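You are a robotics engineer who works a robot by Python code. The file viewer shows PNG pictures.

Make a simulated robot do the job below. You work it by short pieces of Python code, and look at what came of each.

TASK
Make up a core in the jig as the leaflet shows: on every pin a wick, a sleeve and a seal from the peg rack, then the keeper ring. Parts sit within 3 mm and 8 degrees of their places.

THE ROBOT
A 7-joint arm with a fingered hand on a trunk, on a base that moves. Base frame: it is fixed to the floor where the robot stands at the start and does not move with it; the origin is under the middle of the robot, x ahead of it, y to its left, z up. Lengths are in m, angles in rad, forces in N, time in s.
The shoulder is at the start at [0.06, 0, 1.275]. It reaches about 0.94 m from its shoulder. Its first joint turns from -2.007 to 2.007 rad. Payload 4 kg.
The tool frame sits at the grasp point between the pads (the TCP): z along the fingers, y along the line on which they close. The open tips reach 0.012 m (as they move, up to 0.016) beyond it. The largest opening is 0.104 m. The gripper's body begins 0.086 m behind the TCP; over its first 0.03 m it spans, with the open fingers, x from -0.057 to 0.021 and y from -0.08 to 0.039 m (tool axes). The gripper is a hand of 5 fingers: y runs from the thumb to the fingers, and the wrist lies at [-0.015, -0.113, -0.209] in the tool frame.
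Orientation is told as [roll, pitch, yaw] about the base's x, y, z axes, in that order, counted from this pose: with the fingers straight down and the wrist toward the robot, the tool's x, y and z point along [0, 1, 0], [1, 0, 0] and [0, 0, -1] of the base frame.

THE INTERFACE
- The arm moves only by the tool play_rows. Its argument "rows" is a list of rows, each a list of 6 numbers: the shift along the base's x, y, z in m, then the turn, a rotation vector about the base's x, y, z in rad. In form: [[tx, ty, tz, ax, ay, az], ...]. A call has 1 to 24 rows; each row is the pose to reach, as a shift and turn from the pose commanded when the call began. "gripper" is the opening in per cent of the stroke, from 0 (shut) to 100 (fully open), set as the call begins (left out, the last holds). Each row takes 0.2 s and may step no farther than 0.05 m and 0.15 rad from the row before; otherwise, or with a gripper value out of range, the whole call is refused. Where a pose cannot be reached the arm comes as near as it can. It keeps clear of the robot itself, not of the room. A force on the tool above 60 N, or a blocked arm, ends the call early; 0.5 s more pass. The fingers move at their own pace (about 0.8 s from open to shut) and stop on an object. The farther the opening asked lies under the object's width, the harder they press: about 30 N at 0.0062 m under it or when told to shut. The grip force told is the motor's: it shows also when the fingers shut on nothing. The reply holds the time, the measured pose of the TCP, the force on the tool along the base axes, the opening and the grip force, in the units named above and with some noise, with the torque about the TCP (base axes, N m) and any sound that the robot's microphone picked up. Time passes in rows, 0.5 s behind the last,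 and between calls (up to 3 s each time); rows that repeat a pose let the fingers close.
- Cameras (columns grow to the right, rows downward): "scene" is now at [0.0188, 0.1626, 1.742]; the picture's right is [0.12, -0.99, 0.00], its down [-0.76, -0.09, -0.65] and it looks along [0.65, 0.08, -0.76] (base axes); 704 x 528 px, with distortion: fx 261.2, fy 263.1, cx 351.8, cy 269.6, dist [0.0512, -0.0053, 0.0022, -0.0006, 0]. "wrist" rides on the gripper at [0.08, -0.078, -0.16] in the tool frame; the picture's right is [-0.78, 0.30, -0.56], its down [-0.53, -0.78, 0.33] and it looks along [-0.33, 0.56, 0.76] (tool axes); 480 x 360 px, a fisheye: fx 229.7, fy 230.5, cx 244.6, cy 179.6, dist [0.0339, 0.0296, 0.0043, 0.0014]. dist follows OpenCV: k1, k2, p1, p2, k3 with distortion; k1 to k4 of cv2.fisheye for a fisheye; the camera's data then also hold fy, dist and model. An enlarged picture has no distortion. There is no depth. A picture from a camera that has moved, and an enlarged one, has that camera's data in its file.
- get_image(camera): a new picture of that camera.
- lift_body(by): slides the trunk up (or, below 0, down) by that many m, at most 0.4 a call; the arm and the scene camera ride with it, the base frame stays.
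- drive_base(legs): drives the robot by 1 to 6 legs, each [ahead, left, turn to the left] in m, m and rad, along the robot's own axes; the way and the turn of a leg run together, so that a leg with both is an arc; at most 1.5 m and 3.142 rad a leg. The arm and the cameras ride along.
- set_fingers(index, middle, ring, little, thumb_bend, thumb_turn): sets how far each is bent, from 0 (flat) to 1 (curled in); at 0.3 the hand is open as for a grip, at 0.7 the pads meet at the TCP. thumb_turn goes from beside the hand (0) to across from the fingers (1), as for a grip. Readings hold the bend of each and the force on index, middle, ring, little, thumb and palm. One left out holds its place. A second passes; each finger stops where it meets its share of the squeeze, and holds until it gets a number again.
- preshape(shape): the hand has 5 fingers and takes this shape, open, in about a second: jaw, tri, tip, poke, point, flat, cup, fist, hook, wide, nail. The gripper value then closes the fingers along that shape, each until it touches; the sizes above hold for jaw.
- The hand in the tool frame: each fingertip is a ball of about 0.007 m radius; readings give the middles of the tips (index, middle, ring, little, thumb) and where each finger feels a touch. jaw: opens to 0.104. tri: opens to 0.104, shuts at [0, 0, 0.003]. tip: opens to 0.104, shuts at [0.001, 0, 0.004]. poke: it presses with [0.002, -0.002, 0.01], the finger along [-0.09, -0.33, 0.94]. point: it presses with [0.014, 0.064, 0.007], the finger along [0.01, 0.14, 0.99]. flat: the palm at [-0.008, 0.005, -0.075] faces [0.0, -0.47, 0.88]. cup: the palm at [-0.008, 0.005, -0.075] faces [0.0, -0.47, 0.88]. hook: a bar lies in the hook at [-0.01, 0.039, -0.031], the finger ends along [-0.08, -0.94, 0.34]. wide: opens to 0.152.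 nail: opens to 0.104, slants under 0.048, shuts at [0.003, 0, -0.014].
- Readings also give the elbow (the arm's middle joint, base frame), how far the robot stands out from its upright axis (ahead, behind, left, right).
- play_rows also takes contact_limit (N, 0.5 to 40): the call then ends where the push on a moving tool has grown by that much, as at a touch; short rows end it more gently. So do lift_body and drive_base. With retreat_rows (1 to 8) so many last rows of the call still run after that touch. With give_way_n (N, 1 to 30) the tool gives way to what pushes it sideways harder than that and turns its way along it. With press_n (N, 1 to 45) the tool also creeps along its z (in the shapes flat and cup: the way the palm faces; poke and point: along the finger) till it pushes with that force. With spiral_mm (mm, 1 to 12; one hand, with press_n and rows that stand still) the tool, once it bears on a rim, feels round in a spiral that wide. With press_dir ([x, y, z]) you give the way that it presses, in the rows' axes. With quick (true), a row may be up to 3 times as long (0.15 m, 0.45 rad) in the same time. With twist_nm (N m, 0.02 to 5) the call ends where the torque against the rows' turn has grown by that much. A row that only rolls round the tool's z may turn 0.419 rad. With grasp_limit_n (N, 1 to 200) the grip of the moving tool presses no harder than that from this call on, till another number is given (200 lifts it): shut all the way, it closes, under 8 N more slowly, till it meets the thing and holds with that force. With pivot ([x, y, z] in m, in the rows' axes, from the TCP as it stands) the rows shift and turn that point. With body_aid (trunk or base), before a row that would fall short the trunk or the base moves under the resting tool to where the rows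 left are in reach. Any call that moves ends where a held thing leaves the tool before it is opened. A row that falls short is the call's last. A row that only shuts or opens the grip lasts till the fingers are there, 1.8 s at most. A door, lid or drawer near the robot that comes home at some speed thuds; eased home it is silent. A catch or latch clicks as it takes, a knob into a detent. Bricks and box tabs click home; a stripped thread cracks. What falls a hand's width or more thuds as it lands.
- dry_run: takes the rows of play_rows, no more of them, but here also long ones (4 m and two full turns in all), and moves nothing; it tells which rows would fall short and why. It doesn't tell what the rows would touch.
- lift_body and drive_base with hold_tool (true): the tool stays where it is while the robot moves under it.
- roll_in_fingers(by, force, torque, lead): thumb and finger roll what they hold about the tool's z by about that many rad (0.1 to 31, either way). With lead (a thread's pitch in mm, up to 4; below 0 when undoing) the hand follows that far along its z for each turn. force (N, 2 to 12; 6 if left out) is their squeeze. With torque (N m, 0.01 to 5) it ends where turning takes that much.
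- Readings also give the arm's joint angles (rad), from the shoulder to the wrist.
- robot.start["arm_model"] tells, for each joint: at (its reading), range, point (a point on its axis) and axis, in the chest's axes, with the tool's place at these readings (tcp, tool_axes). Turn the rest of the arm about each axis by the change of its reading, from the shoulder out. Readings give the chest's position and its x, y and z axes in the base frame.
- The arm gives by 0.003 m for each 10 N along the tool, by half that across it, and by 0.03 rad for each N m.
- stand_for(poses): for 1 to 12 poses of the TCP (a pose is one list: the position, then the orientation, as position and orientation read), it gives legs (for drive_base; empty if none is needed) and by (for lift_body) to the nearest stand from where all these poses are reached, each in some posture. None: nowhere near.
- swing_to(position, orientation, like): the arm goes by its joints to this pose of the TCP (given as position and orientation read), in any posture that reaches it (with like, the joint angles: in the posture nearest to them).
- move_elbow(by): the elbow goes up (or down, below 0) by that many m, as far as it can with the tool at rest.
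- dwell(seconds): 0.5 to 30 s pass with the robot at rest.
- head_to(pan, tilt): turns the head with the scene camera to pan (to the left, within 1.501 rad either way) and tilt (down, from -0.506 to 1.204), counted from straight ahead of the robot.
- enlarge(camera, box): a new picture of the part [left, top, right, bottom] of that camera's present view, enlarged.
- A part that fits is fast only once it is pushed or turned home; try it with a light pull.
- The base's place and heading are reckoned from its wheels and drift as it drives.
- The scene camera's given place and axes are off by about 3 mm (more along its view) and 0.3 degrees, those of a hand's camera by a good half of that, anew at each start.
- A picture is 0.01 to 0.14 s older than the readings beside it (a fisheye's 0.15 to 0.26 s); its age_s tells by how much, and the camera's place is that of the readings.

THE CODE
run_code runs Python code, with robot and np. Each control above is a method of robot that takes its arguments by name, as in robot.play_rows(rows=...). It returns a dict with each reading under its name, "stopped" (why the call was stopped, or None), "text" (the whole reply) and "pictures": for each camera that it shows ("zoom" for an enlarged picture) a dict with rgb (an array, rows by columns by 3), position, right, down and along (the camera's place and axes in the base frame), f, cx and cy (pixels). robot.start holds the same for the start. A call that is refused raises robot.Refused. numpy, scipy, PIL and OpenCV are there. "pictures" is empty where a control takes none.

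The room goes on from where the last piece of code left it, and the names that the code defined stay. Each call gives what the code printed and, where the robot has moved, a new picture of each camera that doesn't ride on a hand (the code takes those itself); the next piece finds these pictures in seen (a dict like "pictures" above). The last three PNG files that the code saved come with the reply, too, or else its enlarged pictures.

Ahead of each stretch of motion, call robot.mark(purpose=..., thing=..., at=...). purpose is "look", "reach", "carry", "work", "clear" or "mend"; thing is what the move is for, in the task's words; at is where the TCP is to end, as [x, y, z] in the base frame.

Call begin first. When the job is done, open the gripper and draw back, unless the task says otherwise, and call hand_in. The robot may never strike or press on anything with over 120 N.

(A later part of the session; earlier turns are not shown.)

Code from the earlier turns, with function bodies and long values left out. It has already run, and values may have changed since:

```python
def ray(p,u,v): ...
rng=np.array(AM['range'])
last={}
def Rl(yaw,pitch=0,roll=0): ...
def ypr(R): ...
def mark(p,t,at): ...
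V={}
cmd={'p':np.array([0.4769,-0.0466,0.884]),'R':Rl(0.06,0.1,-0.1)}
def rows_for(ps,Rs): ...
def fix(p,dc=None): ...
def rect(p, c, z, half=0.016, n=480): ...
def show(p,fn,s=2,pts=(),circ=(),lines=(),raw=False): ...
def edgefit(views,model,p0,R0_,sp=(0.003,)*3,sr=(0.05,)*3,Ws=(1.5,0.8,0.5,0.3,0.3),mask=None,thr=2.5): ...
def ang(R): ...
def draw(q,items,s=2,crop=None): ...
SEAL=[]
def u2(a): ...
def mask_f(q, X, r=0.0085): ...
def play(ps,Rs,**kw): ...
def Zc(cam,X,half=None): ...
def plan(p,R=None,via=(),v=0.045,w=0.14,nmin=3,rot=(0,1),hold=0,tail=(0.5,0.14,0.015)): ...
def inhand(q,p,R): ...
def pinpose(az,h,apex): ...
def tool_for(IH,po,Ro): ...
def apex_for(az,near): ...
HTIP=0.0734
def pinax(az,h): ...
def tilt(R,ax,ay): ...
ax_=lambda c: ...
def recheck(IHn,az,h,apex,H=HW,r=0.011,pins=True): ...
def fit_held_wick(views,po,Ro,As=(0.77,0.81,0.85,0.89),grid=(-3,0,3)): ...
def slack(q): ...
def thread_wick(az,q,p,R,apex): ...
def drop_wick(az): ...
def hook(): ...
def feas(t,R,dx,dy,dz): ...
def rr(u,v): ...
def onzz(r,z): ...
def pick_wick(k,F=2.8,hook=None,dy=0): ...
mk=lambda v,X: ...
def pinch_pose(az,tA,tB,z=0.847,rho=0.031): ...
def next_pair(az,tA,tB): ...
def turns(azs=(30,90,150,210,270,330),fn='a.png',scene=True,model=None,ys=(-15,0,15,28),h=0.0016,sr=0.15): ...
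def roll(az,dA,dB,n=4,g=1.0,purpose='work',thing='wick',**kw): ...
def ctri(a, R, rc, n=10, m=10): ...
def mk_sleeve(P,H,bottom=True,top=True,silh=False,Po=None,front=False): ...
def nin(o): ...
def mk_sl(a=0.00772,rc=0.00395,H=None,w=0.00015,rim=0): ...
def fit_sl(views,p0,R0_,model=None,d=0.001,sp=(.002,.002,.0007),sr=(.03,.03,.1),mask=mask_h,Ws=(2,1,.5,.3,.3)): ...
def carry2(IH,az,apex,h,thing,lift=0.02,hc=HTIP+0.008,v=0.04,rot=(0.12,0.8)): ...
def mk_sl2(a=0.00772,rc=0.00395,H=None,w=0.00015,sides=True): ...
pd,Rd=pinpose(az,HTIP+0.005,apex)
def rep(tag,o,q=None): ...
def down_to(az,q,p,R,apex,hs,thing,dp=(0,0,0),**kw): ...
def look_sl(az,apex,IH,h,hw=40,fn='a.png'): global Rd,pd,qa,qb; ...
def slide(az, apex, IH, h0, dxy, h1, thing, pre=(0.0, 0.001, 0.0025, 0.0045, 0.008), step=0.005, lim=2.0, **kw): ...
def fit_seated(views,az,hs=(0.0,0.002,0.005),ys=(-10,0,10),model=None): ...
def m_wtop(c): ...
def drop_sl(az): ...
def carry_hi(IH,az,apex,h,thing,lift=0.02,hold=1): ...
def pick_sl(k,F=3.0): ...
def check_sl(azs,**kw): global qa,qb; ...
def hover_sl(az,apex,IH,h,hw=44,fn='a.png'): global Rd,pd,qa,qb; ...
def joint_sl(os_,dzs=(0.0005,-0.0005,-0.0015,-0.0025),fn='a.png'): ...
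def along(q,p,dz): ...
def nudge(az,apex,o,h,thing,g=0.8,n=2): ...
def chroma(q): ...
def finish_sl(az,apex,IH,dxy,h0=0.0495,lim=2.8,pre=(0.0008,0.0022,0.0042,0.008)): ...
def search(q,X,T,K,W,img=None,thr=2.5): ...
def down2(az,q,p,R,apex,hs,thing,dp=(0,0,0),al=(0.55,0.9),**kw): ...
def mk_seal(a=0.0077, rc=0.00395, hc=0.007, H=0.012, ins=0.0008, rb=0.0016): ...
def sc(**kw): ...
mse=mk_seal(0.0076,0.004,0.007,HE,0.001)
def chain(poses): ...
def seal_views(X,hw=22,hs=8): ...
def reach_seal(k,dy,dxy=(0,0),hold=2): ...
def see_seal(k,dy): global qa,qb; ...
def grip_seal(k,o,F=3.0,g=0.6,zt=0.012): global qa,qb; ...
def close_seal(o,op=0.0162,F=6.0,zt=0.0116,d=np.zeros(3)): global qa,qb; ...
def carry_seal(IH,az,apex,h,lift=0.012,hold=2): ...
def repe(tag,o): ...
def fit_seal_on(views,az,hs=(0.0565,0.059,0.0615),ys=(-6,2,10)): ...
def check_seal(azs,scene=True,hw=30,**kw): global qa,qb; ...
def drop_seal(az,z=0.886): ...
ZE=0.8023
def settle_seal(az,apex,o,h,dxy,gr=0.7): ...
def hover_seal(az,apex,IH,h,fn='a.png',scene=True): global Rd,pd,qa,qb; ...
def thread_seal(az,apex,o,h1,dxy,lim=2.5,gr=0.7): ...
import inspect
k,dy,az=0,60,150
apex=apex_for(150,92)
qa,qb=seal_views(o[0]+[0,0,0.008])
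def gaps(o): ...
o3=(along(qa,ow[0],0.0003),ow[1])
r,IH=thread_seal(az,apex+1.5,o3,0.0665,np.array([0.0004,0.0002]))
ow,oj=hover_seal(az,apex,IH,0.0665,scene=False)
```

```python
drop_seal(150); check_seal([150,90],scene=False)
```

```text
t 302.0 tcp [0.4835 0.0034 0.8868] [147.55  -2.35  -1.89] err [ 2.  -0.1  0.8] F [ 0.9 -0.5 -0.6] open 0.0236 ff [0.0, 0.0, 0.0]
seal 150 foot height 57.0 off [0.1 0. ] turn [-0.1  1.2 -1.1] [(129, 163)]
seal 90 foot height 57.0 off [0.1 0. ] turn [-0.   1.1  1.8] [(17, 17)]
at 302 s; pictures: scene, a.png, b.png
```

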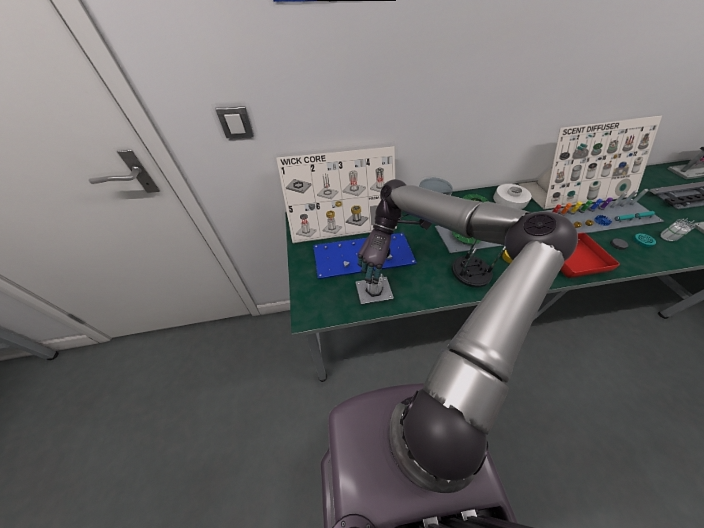

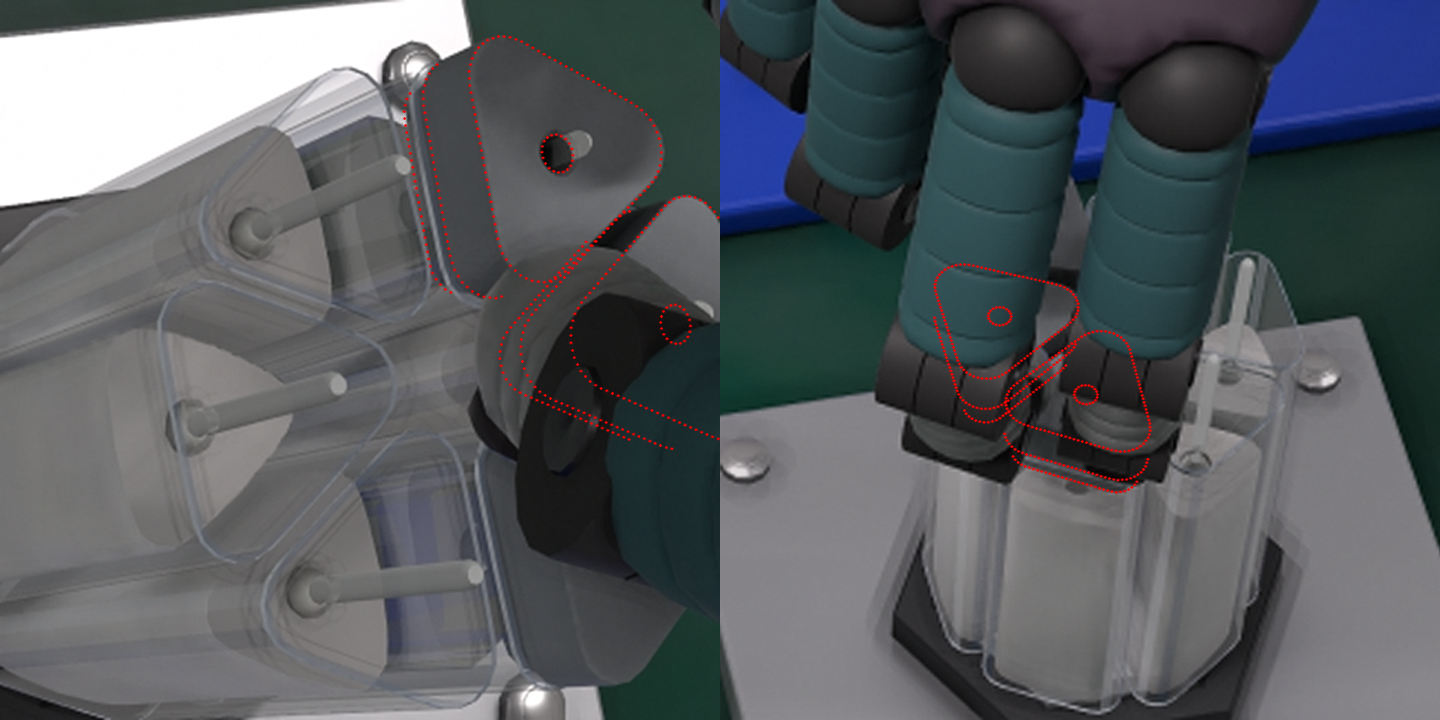

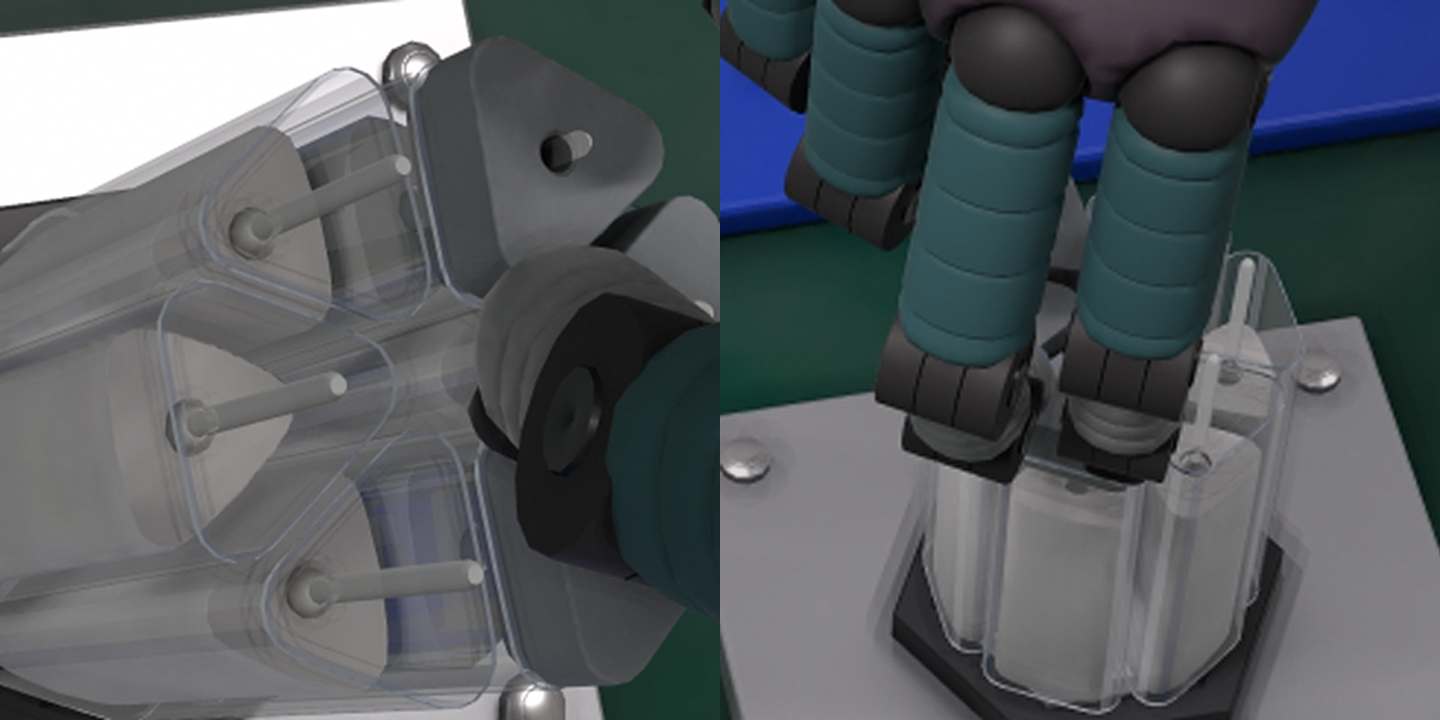

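```python
k,dy,az=1,180,210; apex=apex_for(210,32)
o=reach_seal(k,dy); print(last['joints'] if 'joints' in last else last.keys())
```

```text
Traceback (most recent call last):
  File "code190", line 2, in <module>
    o=reach_seal(k,dy); print(last['joints'] if 'joints' in last else last.keys())
  File "code163", line 14, in reach_seal
    if not d.startswith('every'): raise Exception(d)
                                  ^^^^^^^^^^^^^^^^^^
Exception: would fall short: row 8, 9, 10, 11, 12, 13, 14, 15, 16 (row 8: joint 6, 7 at its end (1 is at the shoulder); short by 0.005 m and 0.035 rad; another posture of the arm reaches the last pose; with body_aid the robot looks for a place from which the rows are in reach)
fingertips at the last pose, as now bent (base frame): [[0.718, -0.11, 0.798], [0.701, -0.104, 0.798], [0.695, -0.075, 0.858], [0.685, -0.069, 0.864], [0.722, -0.073, 0.8]]
at 302 s; pictures: scene
```

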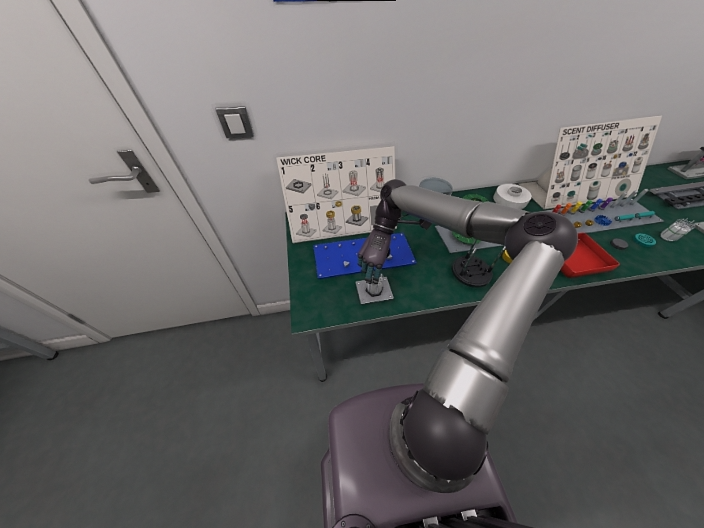

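```python
print(np.round(rng,2))
c=SEAL[1][0]
for y in (95,155,175,185,195,205,215):
    print(y,chain([(np.r_[0.55,0.04,0.893],147+(y-147)*0.5),(np.r_[c[:2],0.835],y),(np.r_[c[:2],0.802],y)])[:130])
for y in (215,):
    print('rot first',chain([(np.r_[0.49,0.01,0.893],200),(np.r_[0.55,0.04,0.893],215),(np.r_[c[:2],0.835],y),(np.r_[c[:2],0.802],y)])[:130])
    print('rot last',chain([(np.r_[0.55,0.04,0.893],150),(np.r_[c[:2],0.835],160),(np.r_[c[:2],0.802],y)])[:130])
for y in (190,200,205,212,220): print('pin210',y,chain([(np.r_[pinax(210,0.07)[:2],0.888],y),(np.r_[pinax(210,0.07)[:2],0.875],y)])[:130])
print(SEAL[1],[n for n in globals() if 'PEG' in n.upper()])
q=fix(Zc('scene',np.r_[0.62,0.06,0.79],22)); show(q['rgb'],'a.png') if False else None
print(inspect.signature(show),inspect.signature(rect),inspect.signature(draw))
```

```text
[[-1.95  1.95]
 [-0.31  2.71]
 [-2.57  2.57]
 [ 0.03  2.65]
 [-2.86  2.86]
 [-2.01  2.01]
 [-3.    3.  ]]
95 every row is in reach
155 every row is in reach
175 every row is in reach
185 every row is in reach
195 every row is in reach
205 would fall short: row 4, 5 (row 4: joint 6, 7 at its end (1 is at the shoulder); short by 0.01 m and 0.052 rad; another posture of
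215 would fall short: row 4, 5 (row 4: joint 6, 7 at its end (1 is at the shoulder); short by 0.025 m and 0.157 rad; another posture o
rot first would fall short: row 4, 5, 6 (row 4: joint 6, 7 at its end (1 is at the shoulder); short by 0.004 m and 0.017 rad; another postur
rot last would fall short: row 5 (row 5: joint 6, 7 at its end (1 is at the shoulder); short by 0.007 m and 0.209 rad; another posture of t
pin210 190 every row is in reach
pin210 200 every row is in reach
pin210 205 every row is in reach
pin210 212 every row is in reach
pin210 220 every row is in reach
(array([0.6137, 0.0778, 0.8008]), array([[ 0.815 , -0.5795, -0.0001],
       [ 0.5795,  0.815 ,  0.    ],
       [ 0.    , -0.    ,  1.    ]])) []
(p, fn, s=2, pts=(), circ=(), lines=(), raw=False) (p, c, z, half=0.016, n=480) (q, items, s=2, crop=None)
at 302 s; pictures: scene, 1562_zoom.png
```

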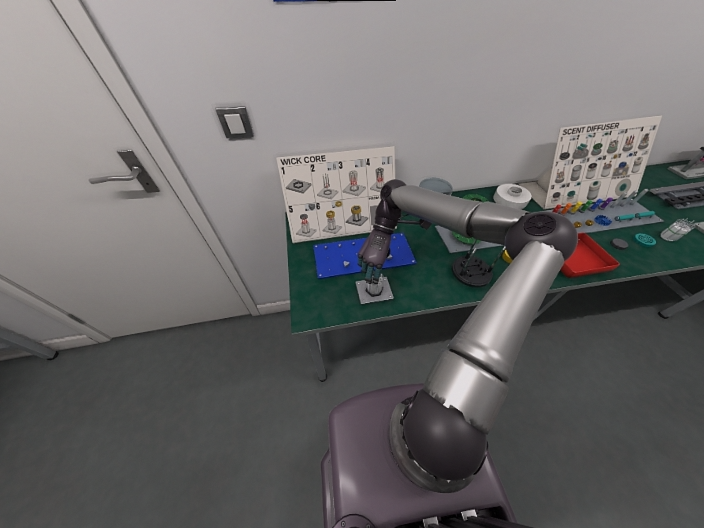

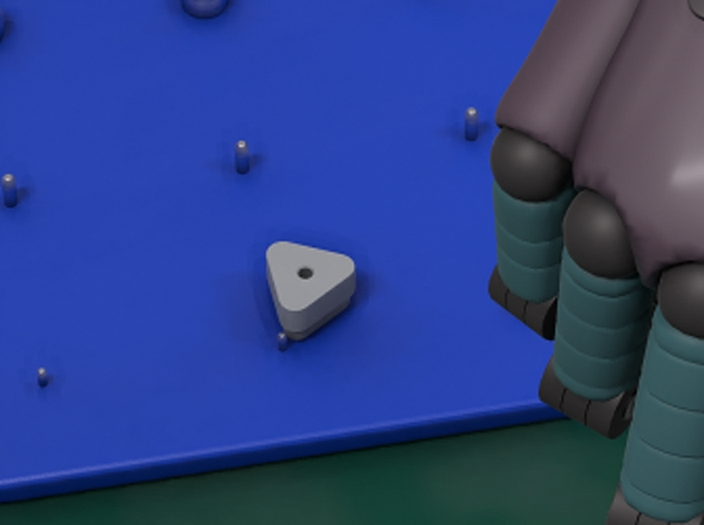

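```python
print(q['rgb'].shape)
top=onzz(ray(q,305,273),0.8006); foot=onzz(ray(q,282,346),0.789); tip=onzz(ray(q,282,336),0.789)
d=(foot-top)[:2]; print(top,foot,tip,np.round(d*1000,1),np.degrees(np.arctan2(d[1],d[0])))
R=Rl(95.4); print('peg in tool',np.round(R.T@np.r_[d,0]*1000+[0,1.6,0],1))
for px in ((241,170),(471,136),(42,384),(10,203)):
    f=onzz(ray(q,*px),0.789); print(np.round(R.T@np.r_[(f-top)[:2],0]*1000+[0,1.6,0],1))
```

```text
(525, 704, 3)
[0.6134 0.0779 0.8006] [0.6027 0.0847 0.789 ] [0.6055 0.0843 0.789 ] [-10.7   6.8] 147.71899200150008
peg in tool [10.   9.4  0. ]
[-43.2   7.2   0. ]
[-41.  -47.2   0. ]
[ 8.1 63.6  0. ]
[-45.9  61.    0. ]
at 302 s; pictures: none, as the robot has not moved
```

```python
k,dy,az=1,60,210; apex=apex_for(210,152); ZE0=ZE; ZE=0.8030
o=reach_seal(k,dy,dxy=(-0.0003,0)); ZE=ZE0
```

```text
t 304.6 tcp [0.6135 0.0774 0.8041] [95.51  0.23  0.06] err [-0.1  1.2  1.1] F [ 0.1 -0.1  0.1] open 0.0263 ff [0.0, 0.0, 0.0]
seal foot in tool [-0.8  1.4 14.3] yaw -0.3 [(145, 173)] sd [0.21 0.25 0.47 0.27 0.26 0.48]
at 305 s; pictures: scene, a.png
```

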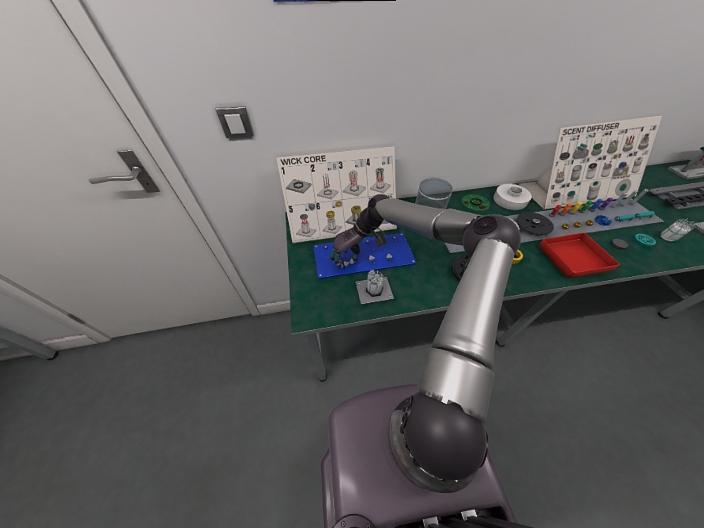

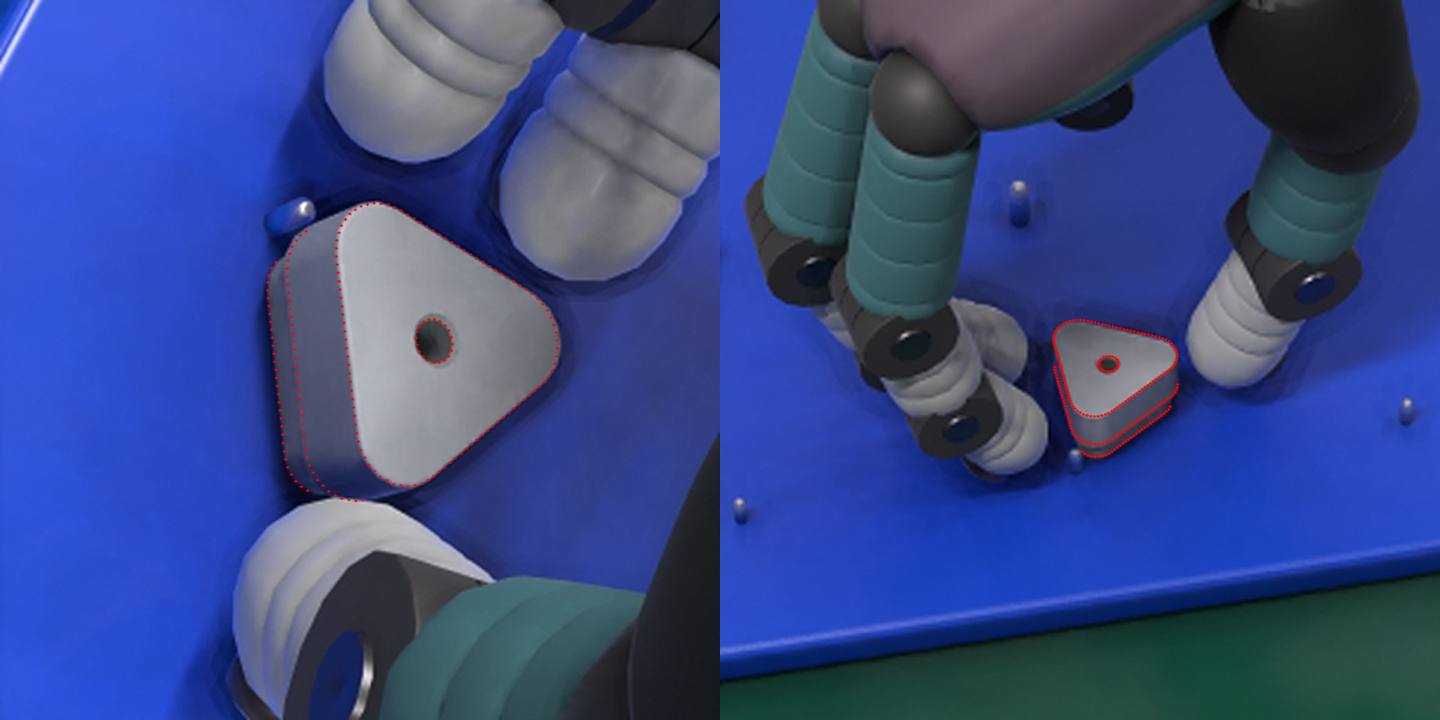

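```python
IH=close_seal(o,op=0.0153,F=3.5,zt=0.0132,d=np.array([0,0,-0.001])); print(gaps((qa['tcp']+qa['R']@IH[0],qa['R']@IH[1])))
```

```text
t 305.7 tcp [0.6144 0.0759 0.8017] [95.51  0.23  0.06] err [ 0.8 -0.3 -0.3] F [-0.2  0.1  0.5] open 0.0185 ff [0.4, 0.8, 1.4]
  > touch: [[0.0056, 0.0096, 0.0041], [-0.0069, 0.0086, 0.0034], -, -, [0.0008, -0.0088, 0.0027]]
[[0.0093, 0.0162, 0.0039], [-0.0095, 0.015, 0.0032], [-0.0001, -0.0154, 0.002]]
held [-0.7  2.6 13.3] turn [-1.7  1.  31.8] [(103, 134)] sd [0.25 0.36 0.58 0.9  0.7  0.88]
(array([-0.7,  2.6, 13.3]), [(np.float64(6.07), np.float64(9.8)), (np.float64(5.11), np.float64(10.5)), (np.float64(7.23), np.float64(10.6))])
at 306 s; pictures: scene, a.png
```

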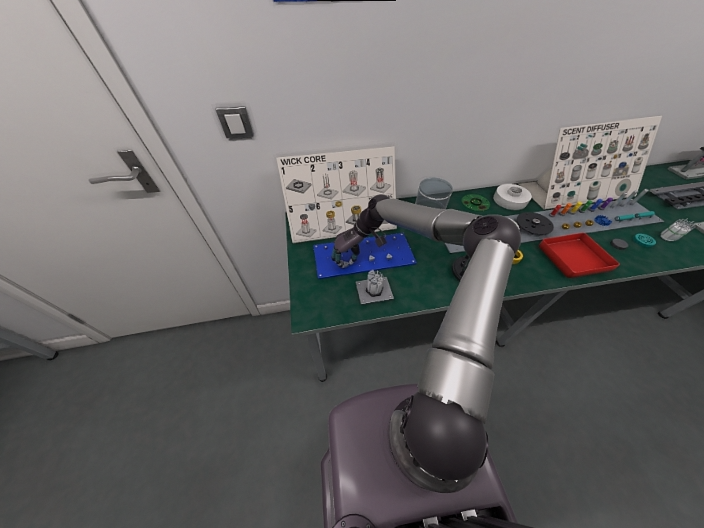

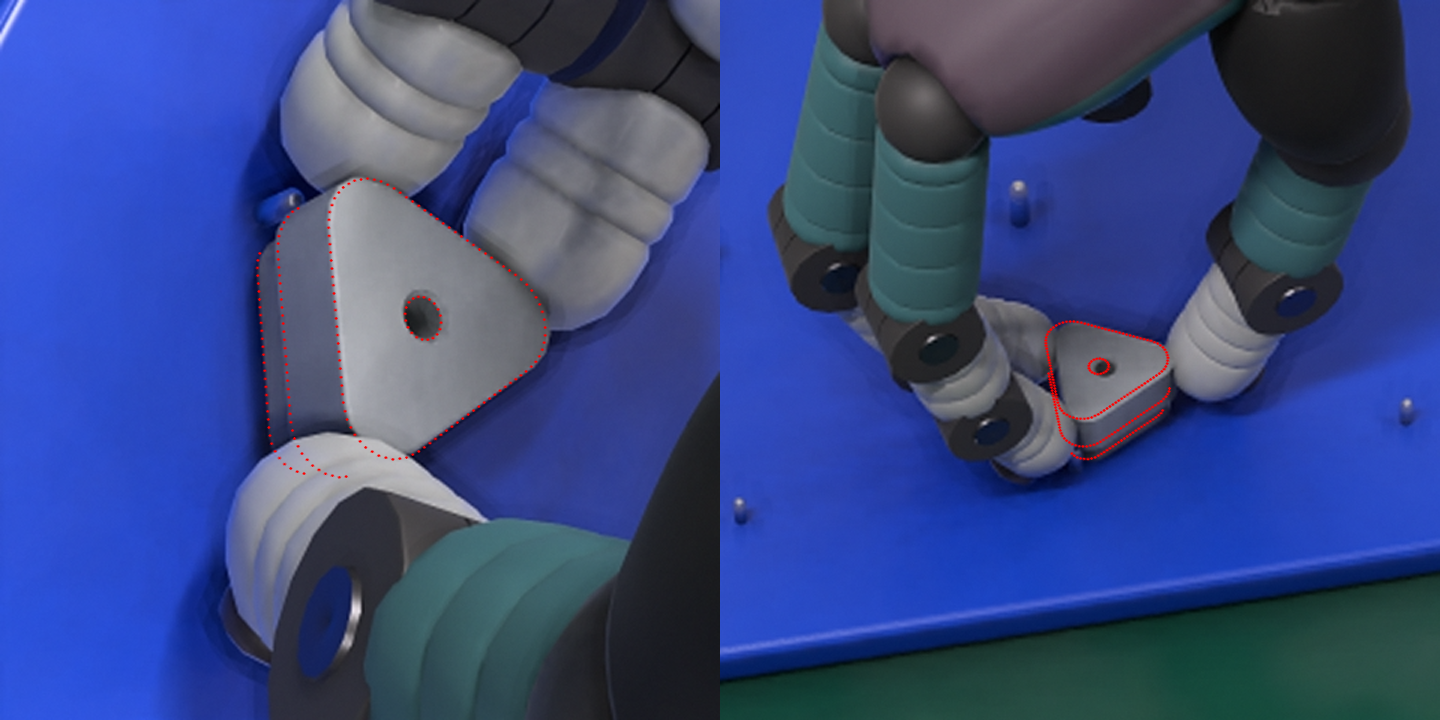

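```python
IH=(np.array([-0.0003,0.0018,0.0123]),IH[1])
def carry_seal(IH,az,apex,h,lift=0.012,hold=2,rot=(0.1,0.85)):
    t,Rt=tool_for(IH,*pinpose(az,h,apex)); p0=cmd['p'].copy(); u=(t-p0)[:2]/np.linalg.norm((t-p0)[:2])
    via=([p0+[0,0,lift]] if lift else [])+[np.r_[t[:2]-u*0.06,t[2]+0.006],np.r_[t[:2]-u*0.004,t[2]+0.009],t+[0,0,0.005]]
    ps,Rs=plan(t,Rt,via=via,v=0.034,rot=rot,w=0.149,hold=hold); print(len(ps),'rows',np.round(ypr(Rt),1))
    d=robot.dry_run(rows=rows_for(ps,Rs))['text']
    if not d.startswith('every'): raise Exception(d)
    mark('carry','seal',t); return play(ps,Rs)
r=carry_seal(IH,az,apex+1.5,HTIP+0.004); ow,oj=hover_seal(az,apex,IH,HTIP+0.004); print(gaps(ow),last['joint angles'])
```

```text
24 rows [-142.7   -0.6    0. ]
t 310.7 tcp [ 0.4811 -0.0101  0.8871] [-142.9    -0.23   -0.11] err [-0.5 -0.1 -0.9] F [0.7 0.3 0.3] open 0.0185 ff [1.0, 1.4, 2.1]
  > touch: [[0.0066, 0.0094, 0.0031], [-0.0071, 0.0074, 0.0029], -, -, [0.0016, -0.0083, 0.0016]]
reg wrist [ 0.03  0.71 -0.28] [ 0.05 -0.02 -0.08] [(196, 420)]
w foot off [ 0.63  0.51 -0.3 ] [-0.8  0.8 -5.9] [(112, 144)] in tool [ 0.2  1.4 12.3]
j foot off [ 0.5   0.44 -0.47] [-1.1  0.9 -5.9] [(110, 132), (5, 111)] in tool [ 0.2  1.5 12.5]
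j2 foot off [-0.52  0.4  -1.83] [-1.9  1.2 -5.3] [(104, 131), (8, 112)] in tool [-0.4  2.4 13.8]
(array([ 0.2,  1.4, 12.3]), [(np.float64(6.01), np.float64(9.1)), (np.float64(5.47), np.float64(9.3)), (np.float64(5.98), np.float64(10.1))]) [0.562, 1.129, 1.204, 1.522, -0.988, 1.904, -2.985]
at 311 s; pictures: scene, a.png
```

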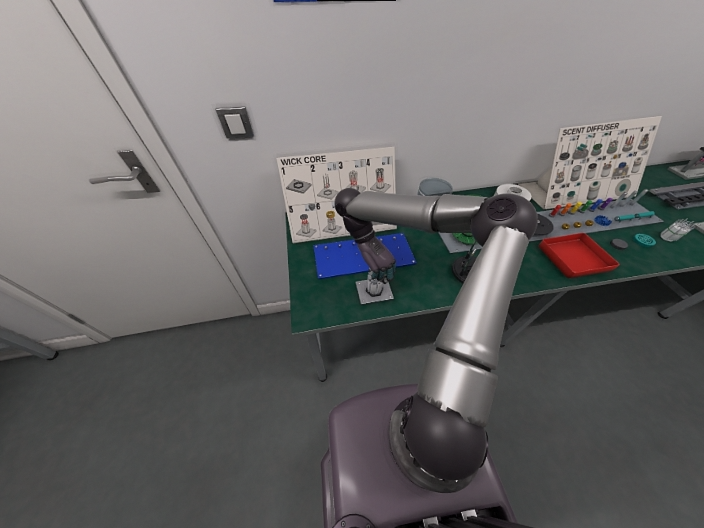

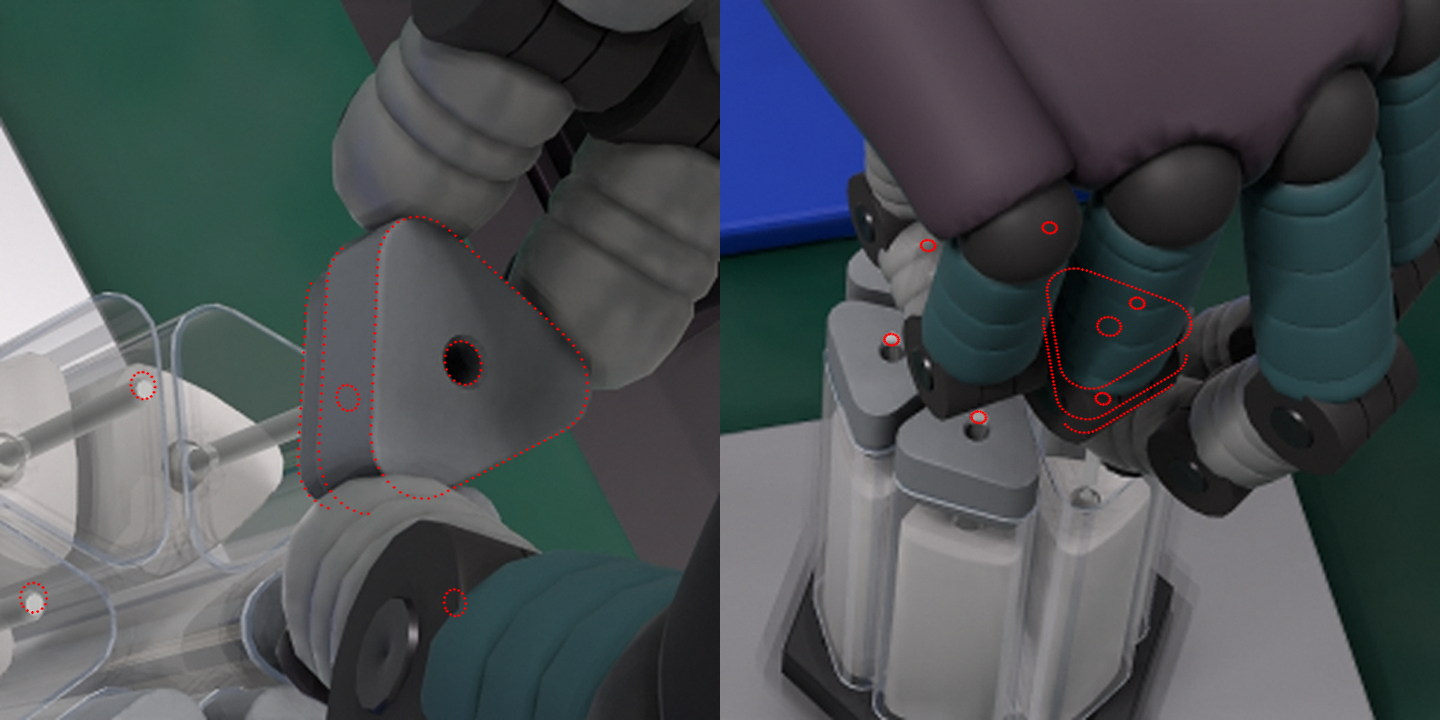

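```python
y0=ypr(cmd['R'])[0]
for dyy in (3,5,7,9,12):
    print(dyy,chain([(cmd['p']+[0,0,-0.005],y0+dyy/2),(cmd['p']+[0,0,-0.011],y0+dyy)])[:150])
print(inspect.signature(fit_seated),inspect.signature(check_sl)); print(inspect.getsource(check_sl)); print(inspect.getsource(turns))
```

```text
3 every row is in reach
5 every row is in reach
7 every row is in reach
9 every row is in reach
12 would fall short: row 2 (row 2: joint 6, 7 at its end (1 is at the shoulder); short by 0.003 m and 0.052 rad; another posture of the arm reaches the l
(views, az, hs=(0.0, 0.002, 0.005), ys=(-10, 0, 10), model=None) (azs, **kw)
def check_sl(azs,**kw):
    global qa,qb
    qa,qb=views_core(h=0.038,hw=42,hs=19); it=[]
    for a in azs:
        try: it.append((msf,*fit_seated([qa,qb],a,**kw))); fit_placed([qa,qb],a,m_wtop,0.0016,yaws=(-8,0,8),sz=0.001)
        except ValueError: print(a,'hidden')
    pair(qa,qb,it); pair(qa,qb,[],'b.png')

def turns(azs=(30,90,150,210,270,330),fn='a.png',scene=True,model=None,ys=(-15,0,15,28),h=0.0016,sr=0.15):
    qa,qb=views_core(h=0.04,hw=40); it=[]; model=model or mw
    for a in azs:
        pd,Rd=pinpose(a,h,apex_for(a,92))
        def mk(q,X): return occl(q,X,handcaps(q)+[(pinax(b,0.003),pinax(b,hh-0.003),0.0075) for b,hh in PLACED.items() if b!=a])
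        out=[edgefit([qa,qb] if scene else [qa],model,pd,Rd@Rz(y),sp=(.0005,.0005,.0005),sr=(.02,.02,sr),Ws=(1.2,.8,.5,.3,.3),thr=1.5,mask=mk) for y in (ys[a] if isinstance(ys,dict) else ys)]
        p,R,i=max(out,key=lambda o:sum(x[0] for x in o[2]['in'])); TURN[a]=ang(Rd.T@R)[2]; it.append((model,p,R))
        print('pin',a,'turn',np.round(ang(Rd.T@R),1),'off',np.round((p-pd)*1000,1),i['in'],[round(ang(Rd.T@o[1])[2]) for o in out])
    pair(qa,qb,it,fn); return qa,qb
at 311 s; pictures: scene
```

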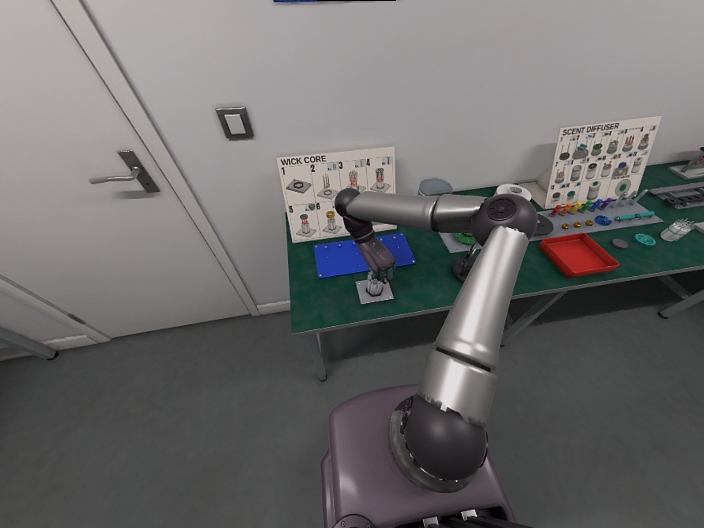

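```python
IH=settle_seal(az,apex+1.2,ow,HTIP+0.002,np.array([-0.0003,-0.0003]),gr=1.0)
ow,oj=hover_seal(az,apex,IH,HTIP+0.002,scene=False); print(gaps(ow),last['joint angles'])
```

```text
t 311.8 tcp [ 0.4794 -0.0099  0.8864] [-136.02    0.52   -0.06] err [-1.5  0.5  0.1] F [-0.4 -0.3  0. ] open 0.0185 ff [1.0, 1.4, 2.2]
  > touch: [[0.0069, 0.0096, 0.0029], [-0.0071, 0.0064, 0.0027], -, -, [0.0021, -0.0087, 0.0028]]
reg wrist [-0.78  0.36  0.44] [ 0.06 -0.01 -0.14] [(204, 422)]
w foot off [-0.5  -0.13  0.71] [ 0.3 -0.3  1. ] [(113, 144)] in tool [ 0.2  1.3 12.3]
(array([ 0.2,  1.3, 12.3]), [(np.float64(5.98), np.float64(9.2)), (np.float64(5.46), np.float64(9.4)), (np.float64(6.02), np.float64(10.0))]) [0.609, 1.246, 1.365, 1.571, -1.155, 2.005, -3.004]
at 312 s; pictures: scene, a.png
```

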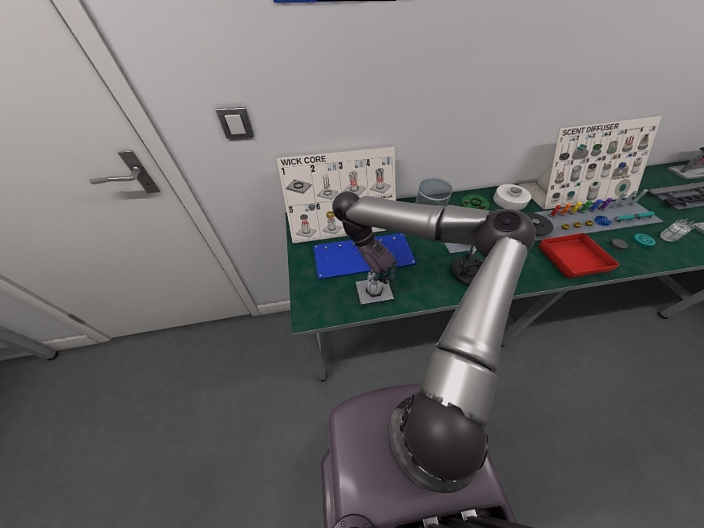

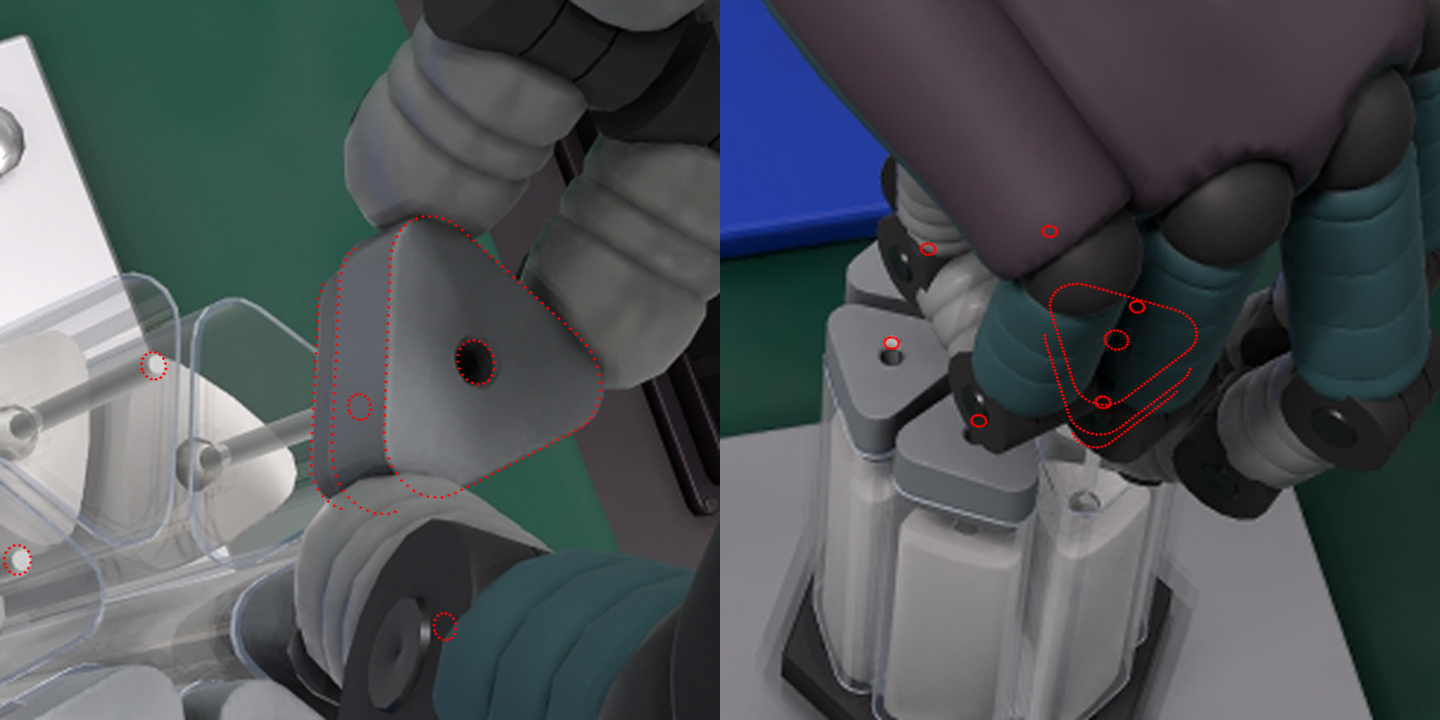

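```python
print(chain([(cmd['p']+[0.0005,0,-0.0095],ypr(cmd['R'])[0])])[:100])
r,IH=thread_seal(az,apex+1.0,ow,0.0665,np.array([0.0003,0.0001]),gr=0)
ow,oj=hover_seal(az,apex,IH,0.0665,scene=False); print(gaps(ow),last['joint angles'])
```

```text
every row is in reach
t 313.6 tcp [ 0.4806 -0.0106  0.8782] [-136.02    0.46   -0.06] err [-0.8 -0.5  1.5] F [-0.   0.  -0.1] open 0.0173 ff [1.3, 1.0, 2.9]
  > touch: [[0.0068, 0.0101, 0.0038], [-0.0068, 0.0068, 0.0035], -, -, [-0.0008, -0.0112, 0.0053]]
reg wrist [-1.62  0.11  0.72] [ 0.02 -0.   -0.14] [(228, 422)]
w foot off [-0.58 -0.51  0.29] [ 0.8 -1.5  1.3] [(115, 138)] in tool [ 0.7  1.2 12.3]
(array([ 0.7,  1.2, 12.3]), [(np.float64(4.86), np.float64(10.0)), (np.float64(5.46), np.float64(9.7)), (np.float64(5.72), np.float64(9.5))]) [0.606, 1.258, 1.349, 1.574, -1.164, 1.99, -3.0]
at 314 s; pictures: scene, a.png
```

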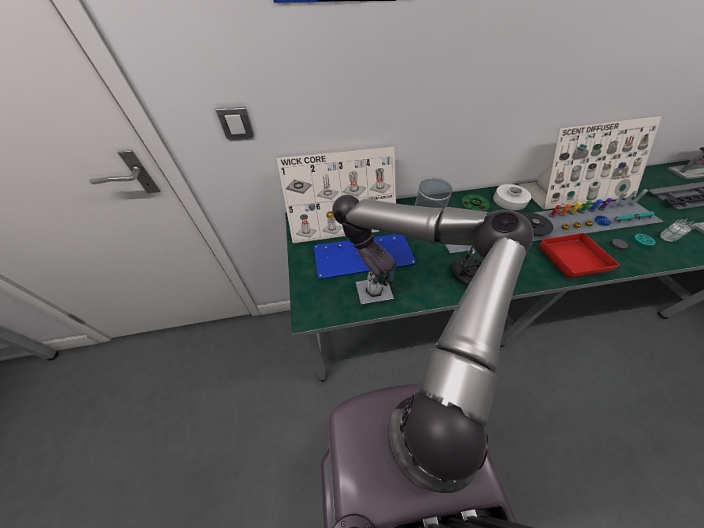

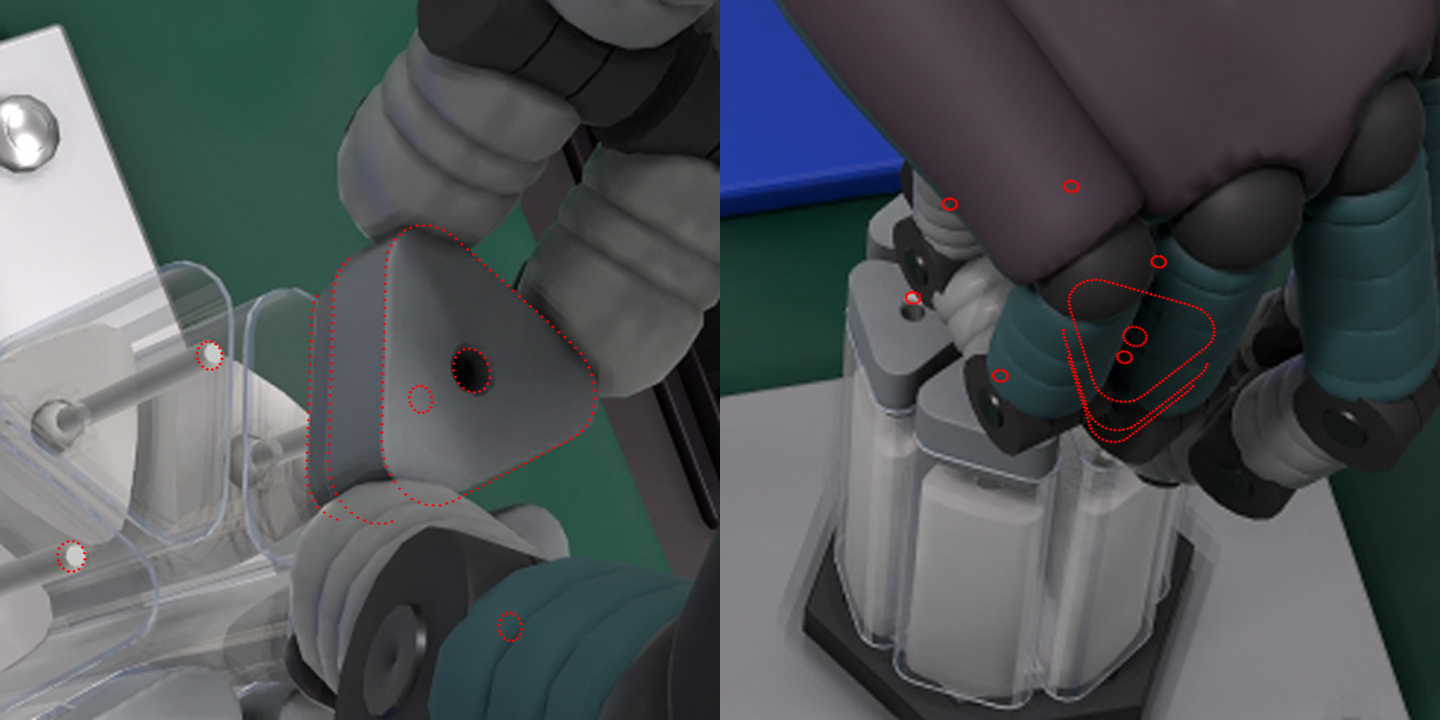

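```python
drop_seal(210,z=0.887); check_seal([210,150],scene=False)
```

```text
t 315.6 tcp [ 0.4812 -0.0111  0.8873] [-136.02    0.46   -0.06] err [-0.2 -0.9  0.3] F [-0.6 -0.7  0.2] open 0.0245 ff [0.1, 0.1, 0.0]
seal 210 foot height 56.6 off [ 0.2 -0.3] turn [-1.7 -0.7  7.9] [(125, 169)]
150 hidden
at 316 s; pictures: scene, a.png, b.png
```

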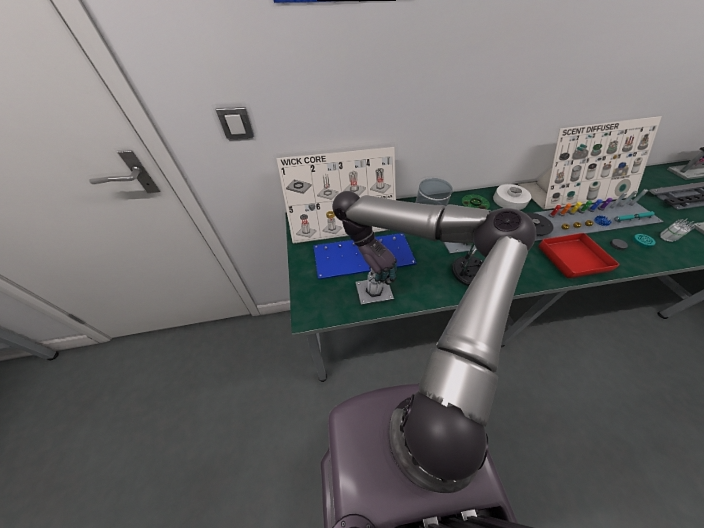

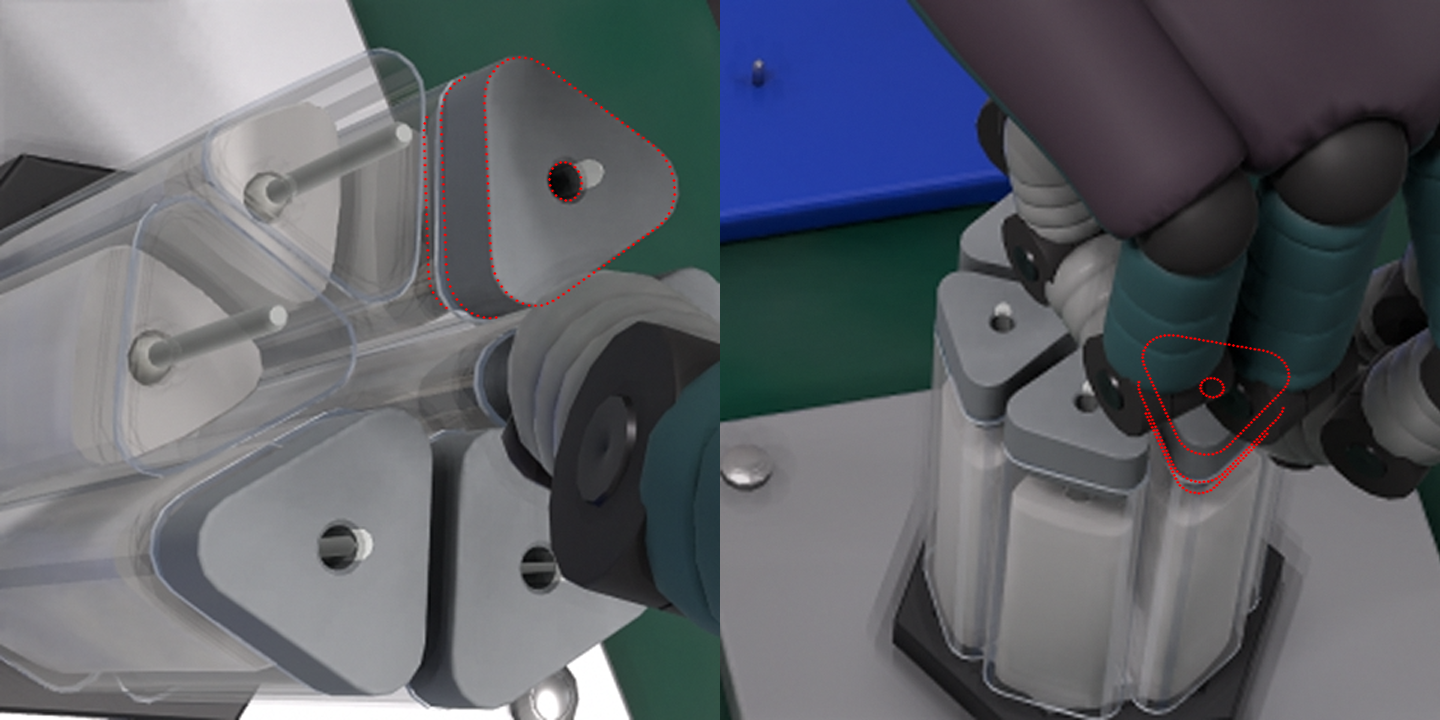

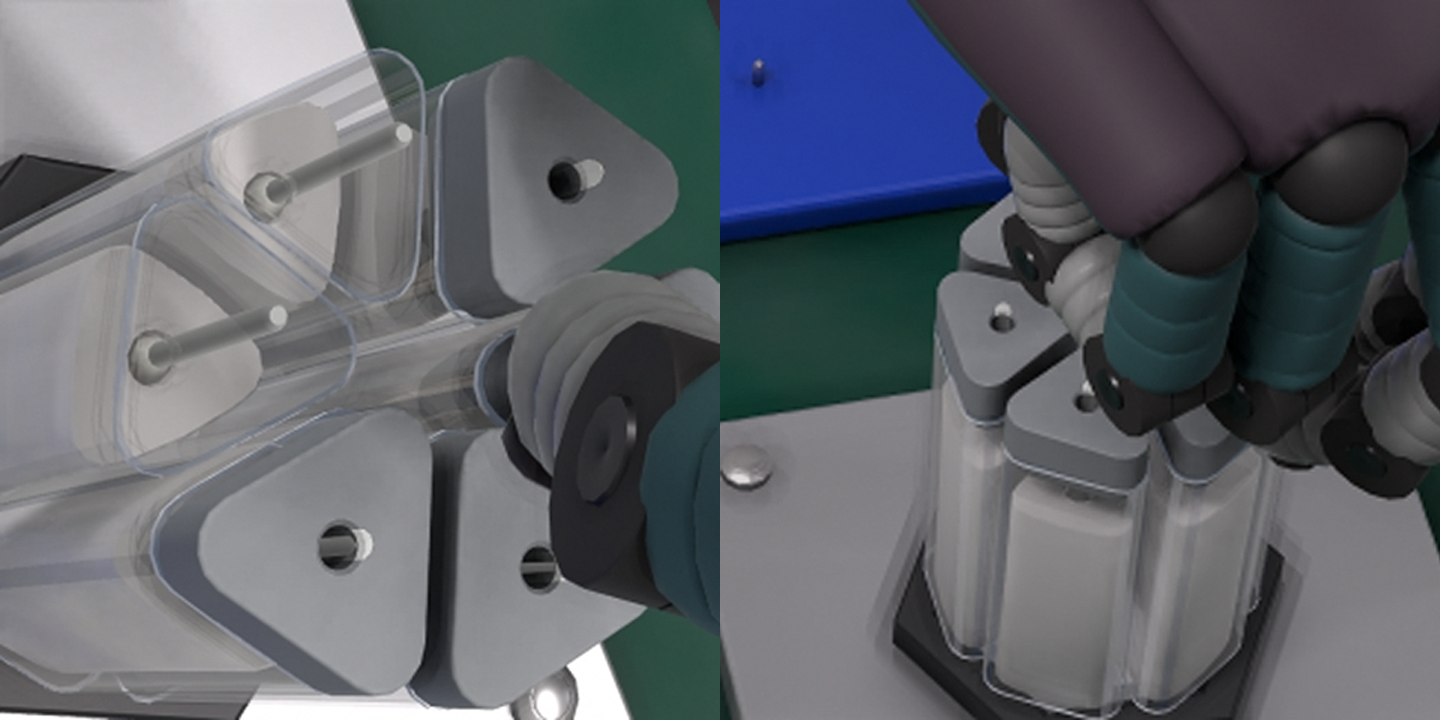

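```python
print(list(V.keys()))
from PIL import Image
ims=[]
for n in ('ring2','B_ring','post'):
    v=V[n]; print(n,v['rgb'].shape,np.round(v['position'],3),v['f'])
    ims.append(np.array(Image.fromarray(v['rgb']).resize((704,528))))
Image.fromarray(np.hstack(ims)).save('a.png')
z=robot.enlarge(camera='scene',box=[316,200,398,236])['pictures']['zoom']; Image.fromarray(z['rgb']).resize((z['rgb'].shape[1]*2,z['rgb'].shape[0]*2),Image.LANCZOS).save('b.png')
```

```text
['A_jig', 'A_rack', 'A_s', 'A_rack2', 'A_base', 'A_s2', 'B_base', 'B_s', 'B_w1', 'B_se1', 'B_sl1', 'B_rack', 'B_sj', 'B_sr1', 'B_sr2', 'B_ring', 'B_tip', 'B_th', 'B_st', 'C_base', 'C_s', 'C_base2', 'C_s2', 'D_base', 'D_s', 'E_base', 'E_s', 'F_base', 'F_s', 'G_base', 'G_s', 'H_base', 'H_s', 'H_w1', 'H_se1', 'H_sl1', 'H_rack', 'H_i', 'H_t', 'H_st', 'I_base', 'I_s', 'J_base', 'J_s', 'K_base', 'K_s', 'L_base', 'L_s', 'M_base', 'M_s', 'N_base', 'N_s', 'O_w', 'O_s', 'P_w', 'P_s', 'Q_w', 'R_w', 'R_s', 'R_w2', 'R_s2', 'SLs0', 'SLs1', 'SLs2', 'SLs3', 'SLs4', 'SLs5', 'leaf', 'SLw0', 'SLw1', 'SLw2', 'SLw3', 'SLw4', 'SLw5', 'SLfull', 'ring2', 'post', 'above', 'SLt0', 'SLt1', 'SLt2', 'SLt3', 'SLt4', 'SLt5', 'S1pre', 'S1at', 'S1in', 'SE0', 'SE1', 'SE2', 'SE3', 'SE4', 'SE5']
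ring2 (525, 704, 3) [0.02  0.14  1.518] 3674.6
B_ring (525, 704, 3) [0.02  0.142 1.519] 1322.2
post (525, 704, 3) [0.02  0.14  1.518] 1321.3
at 316 s; pictures: b.png
```

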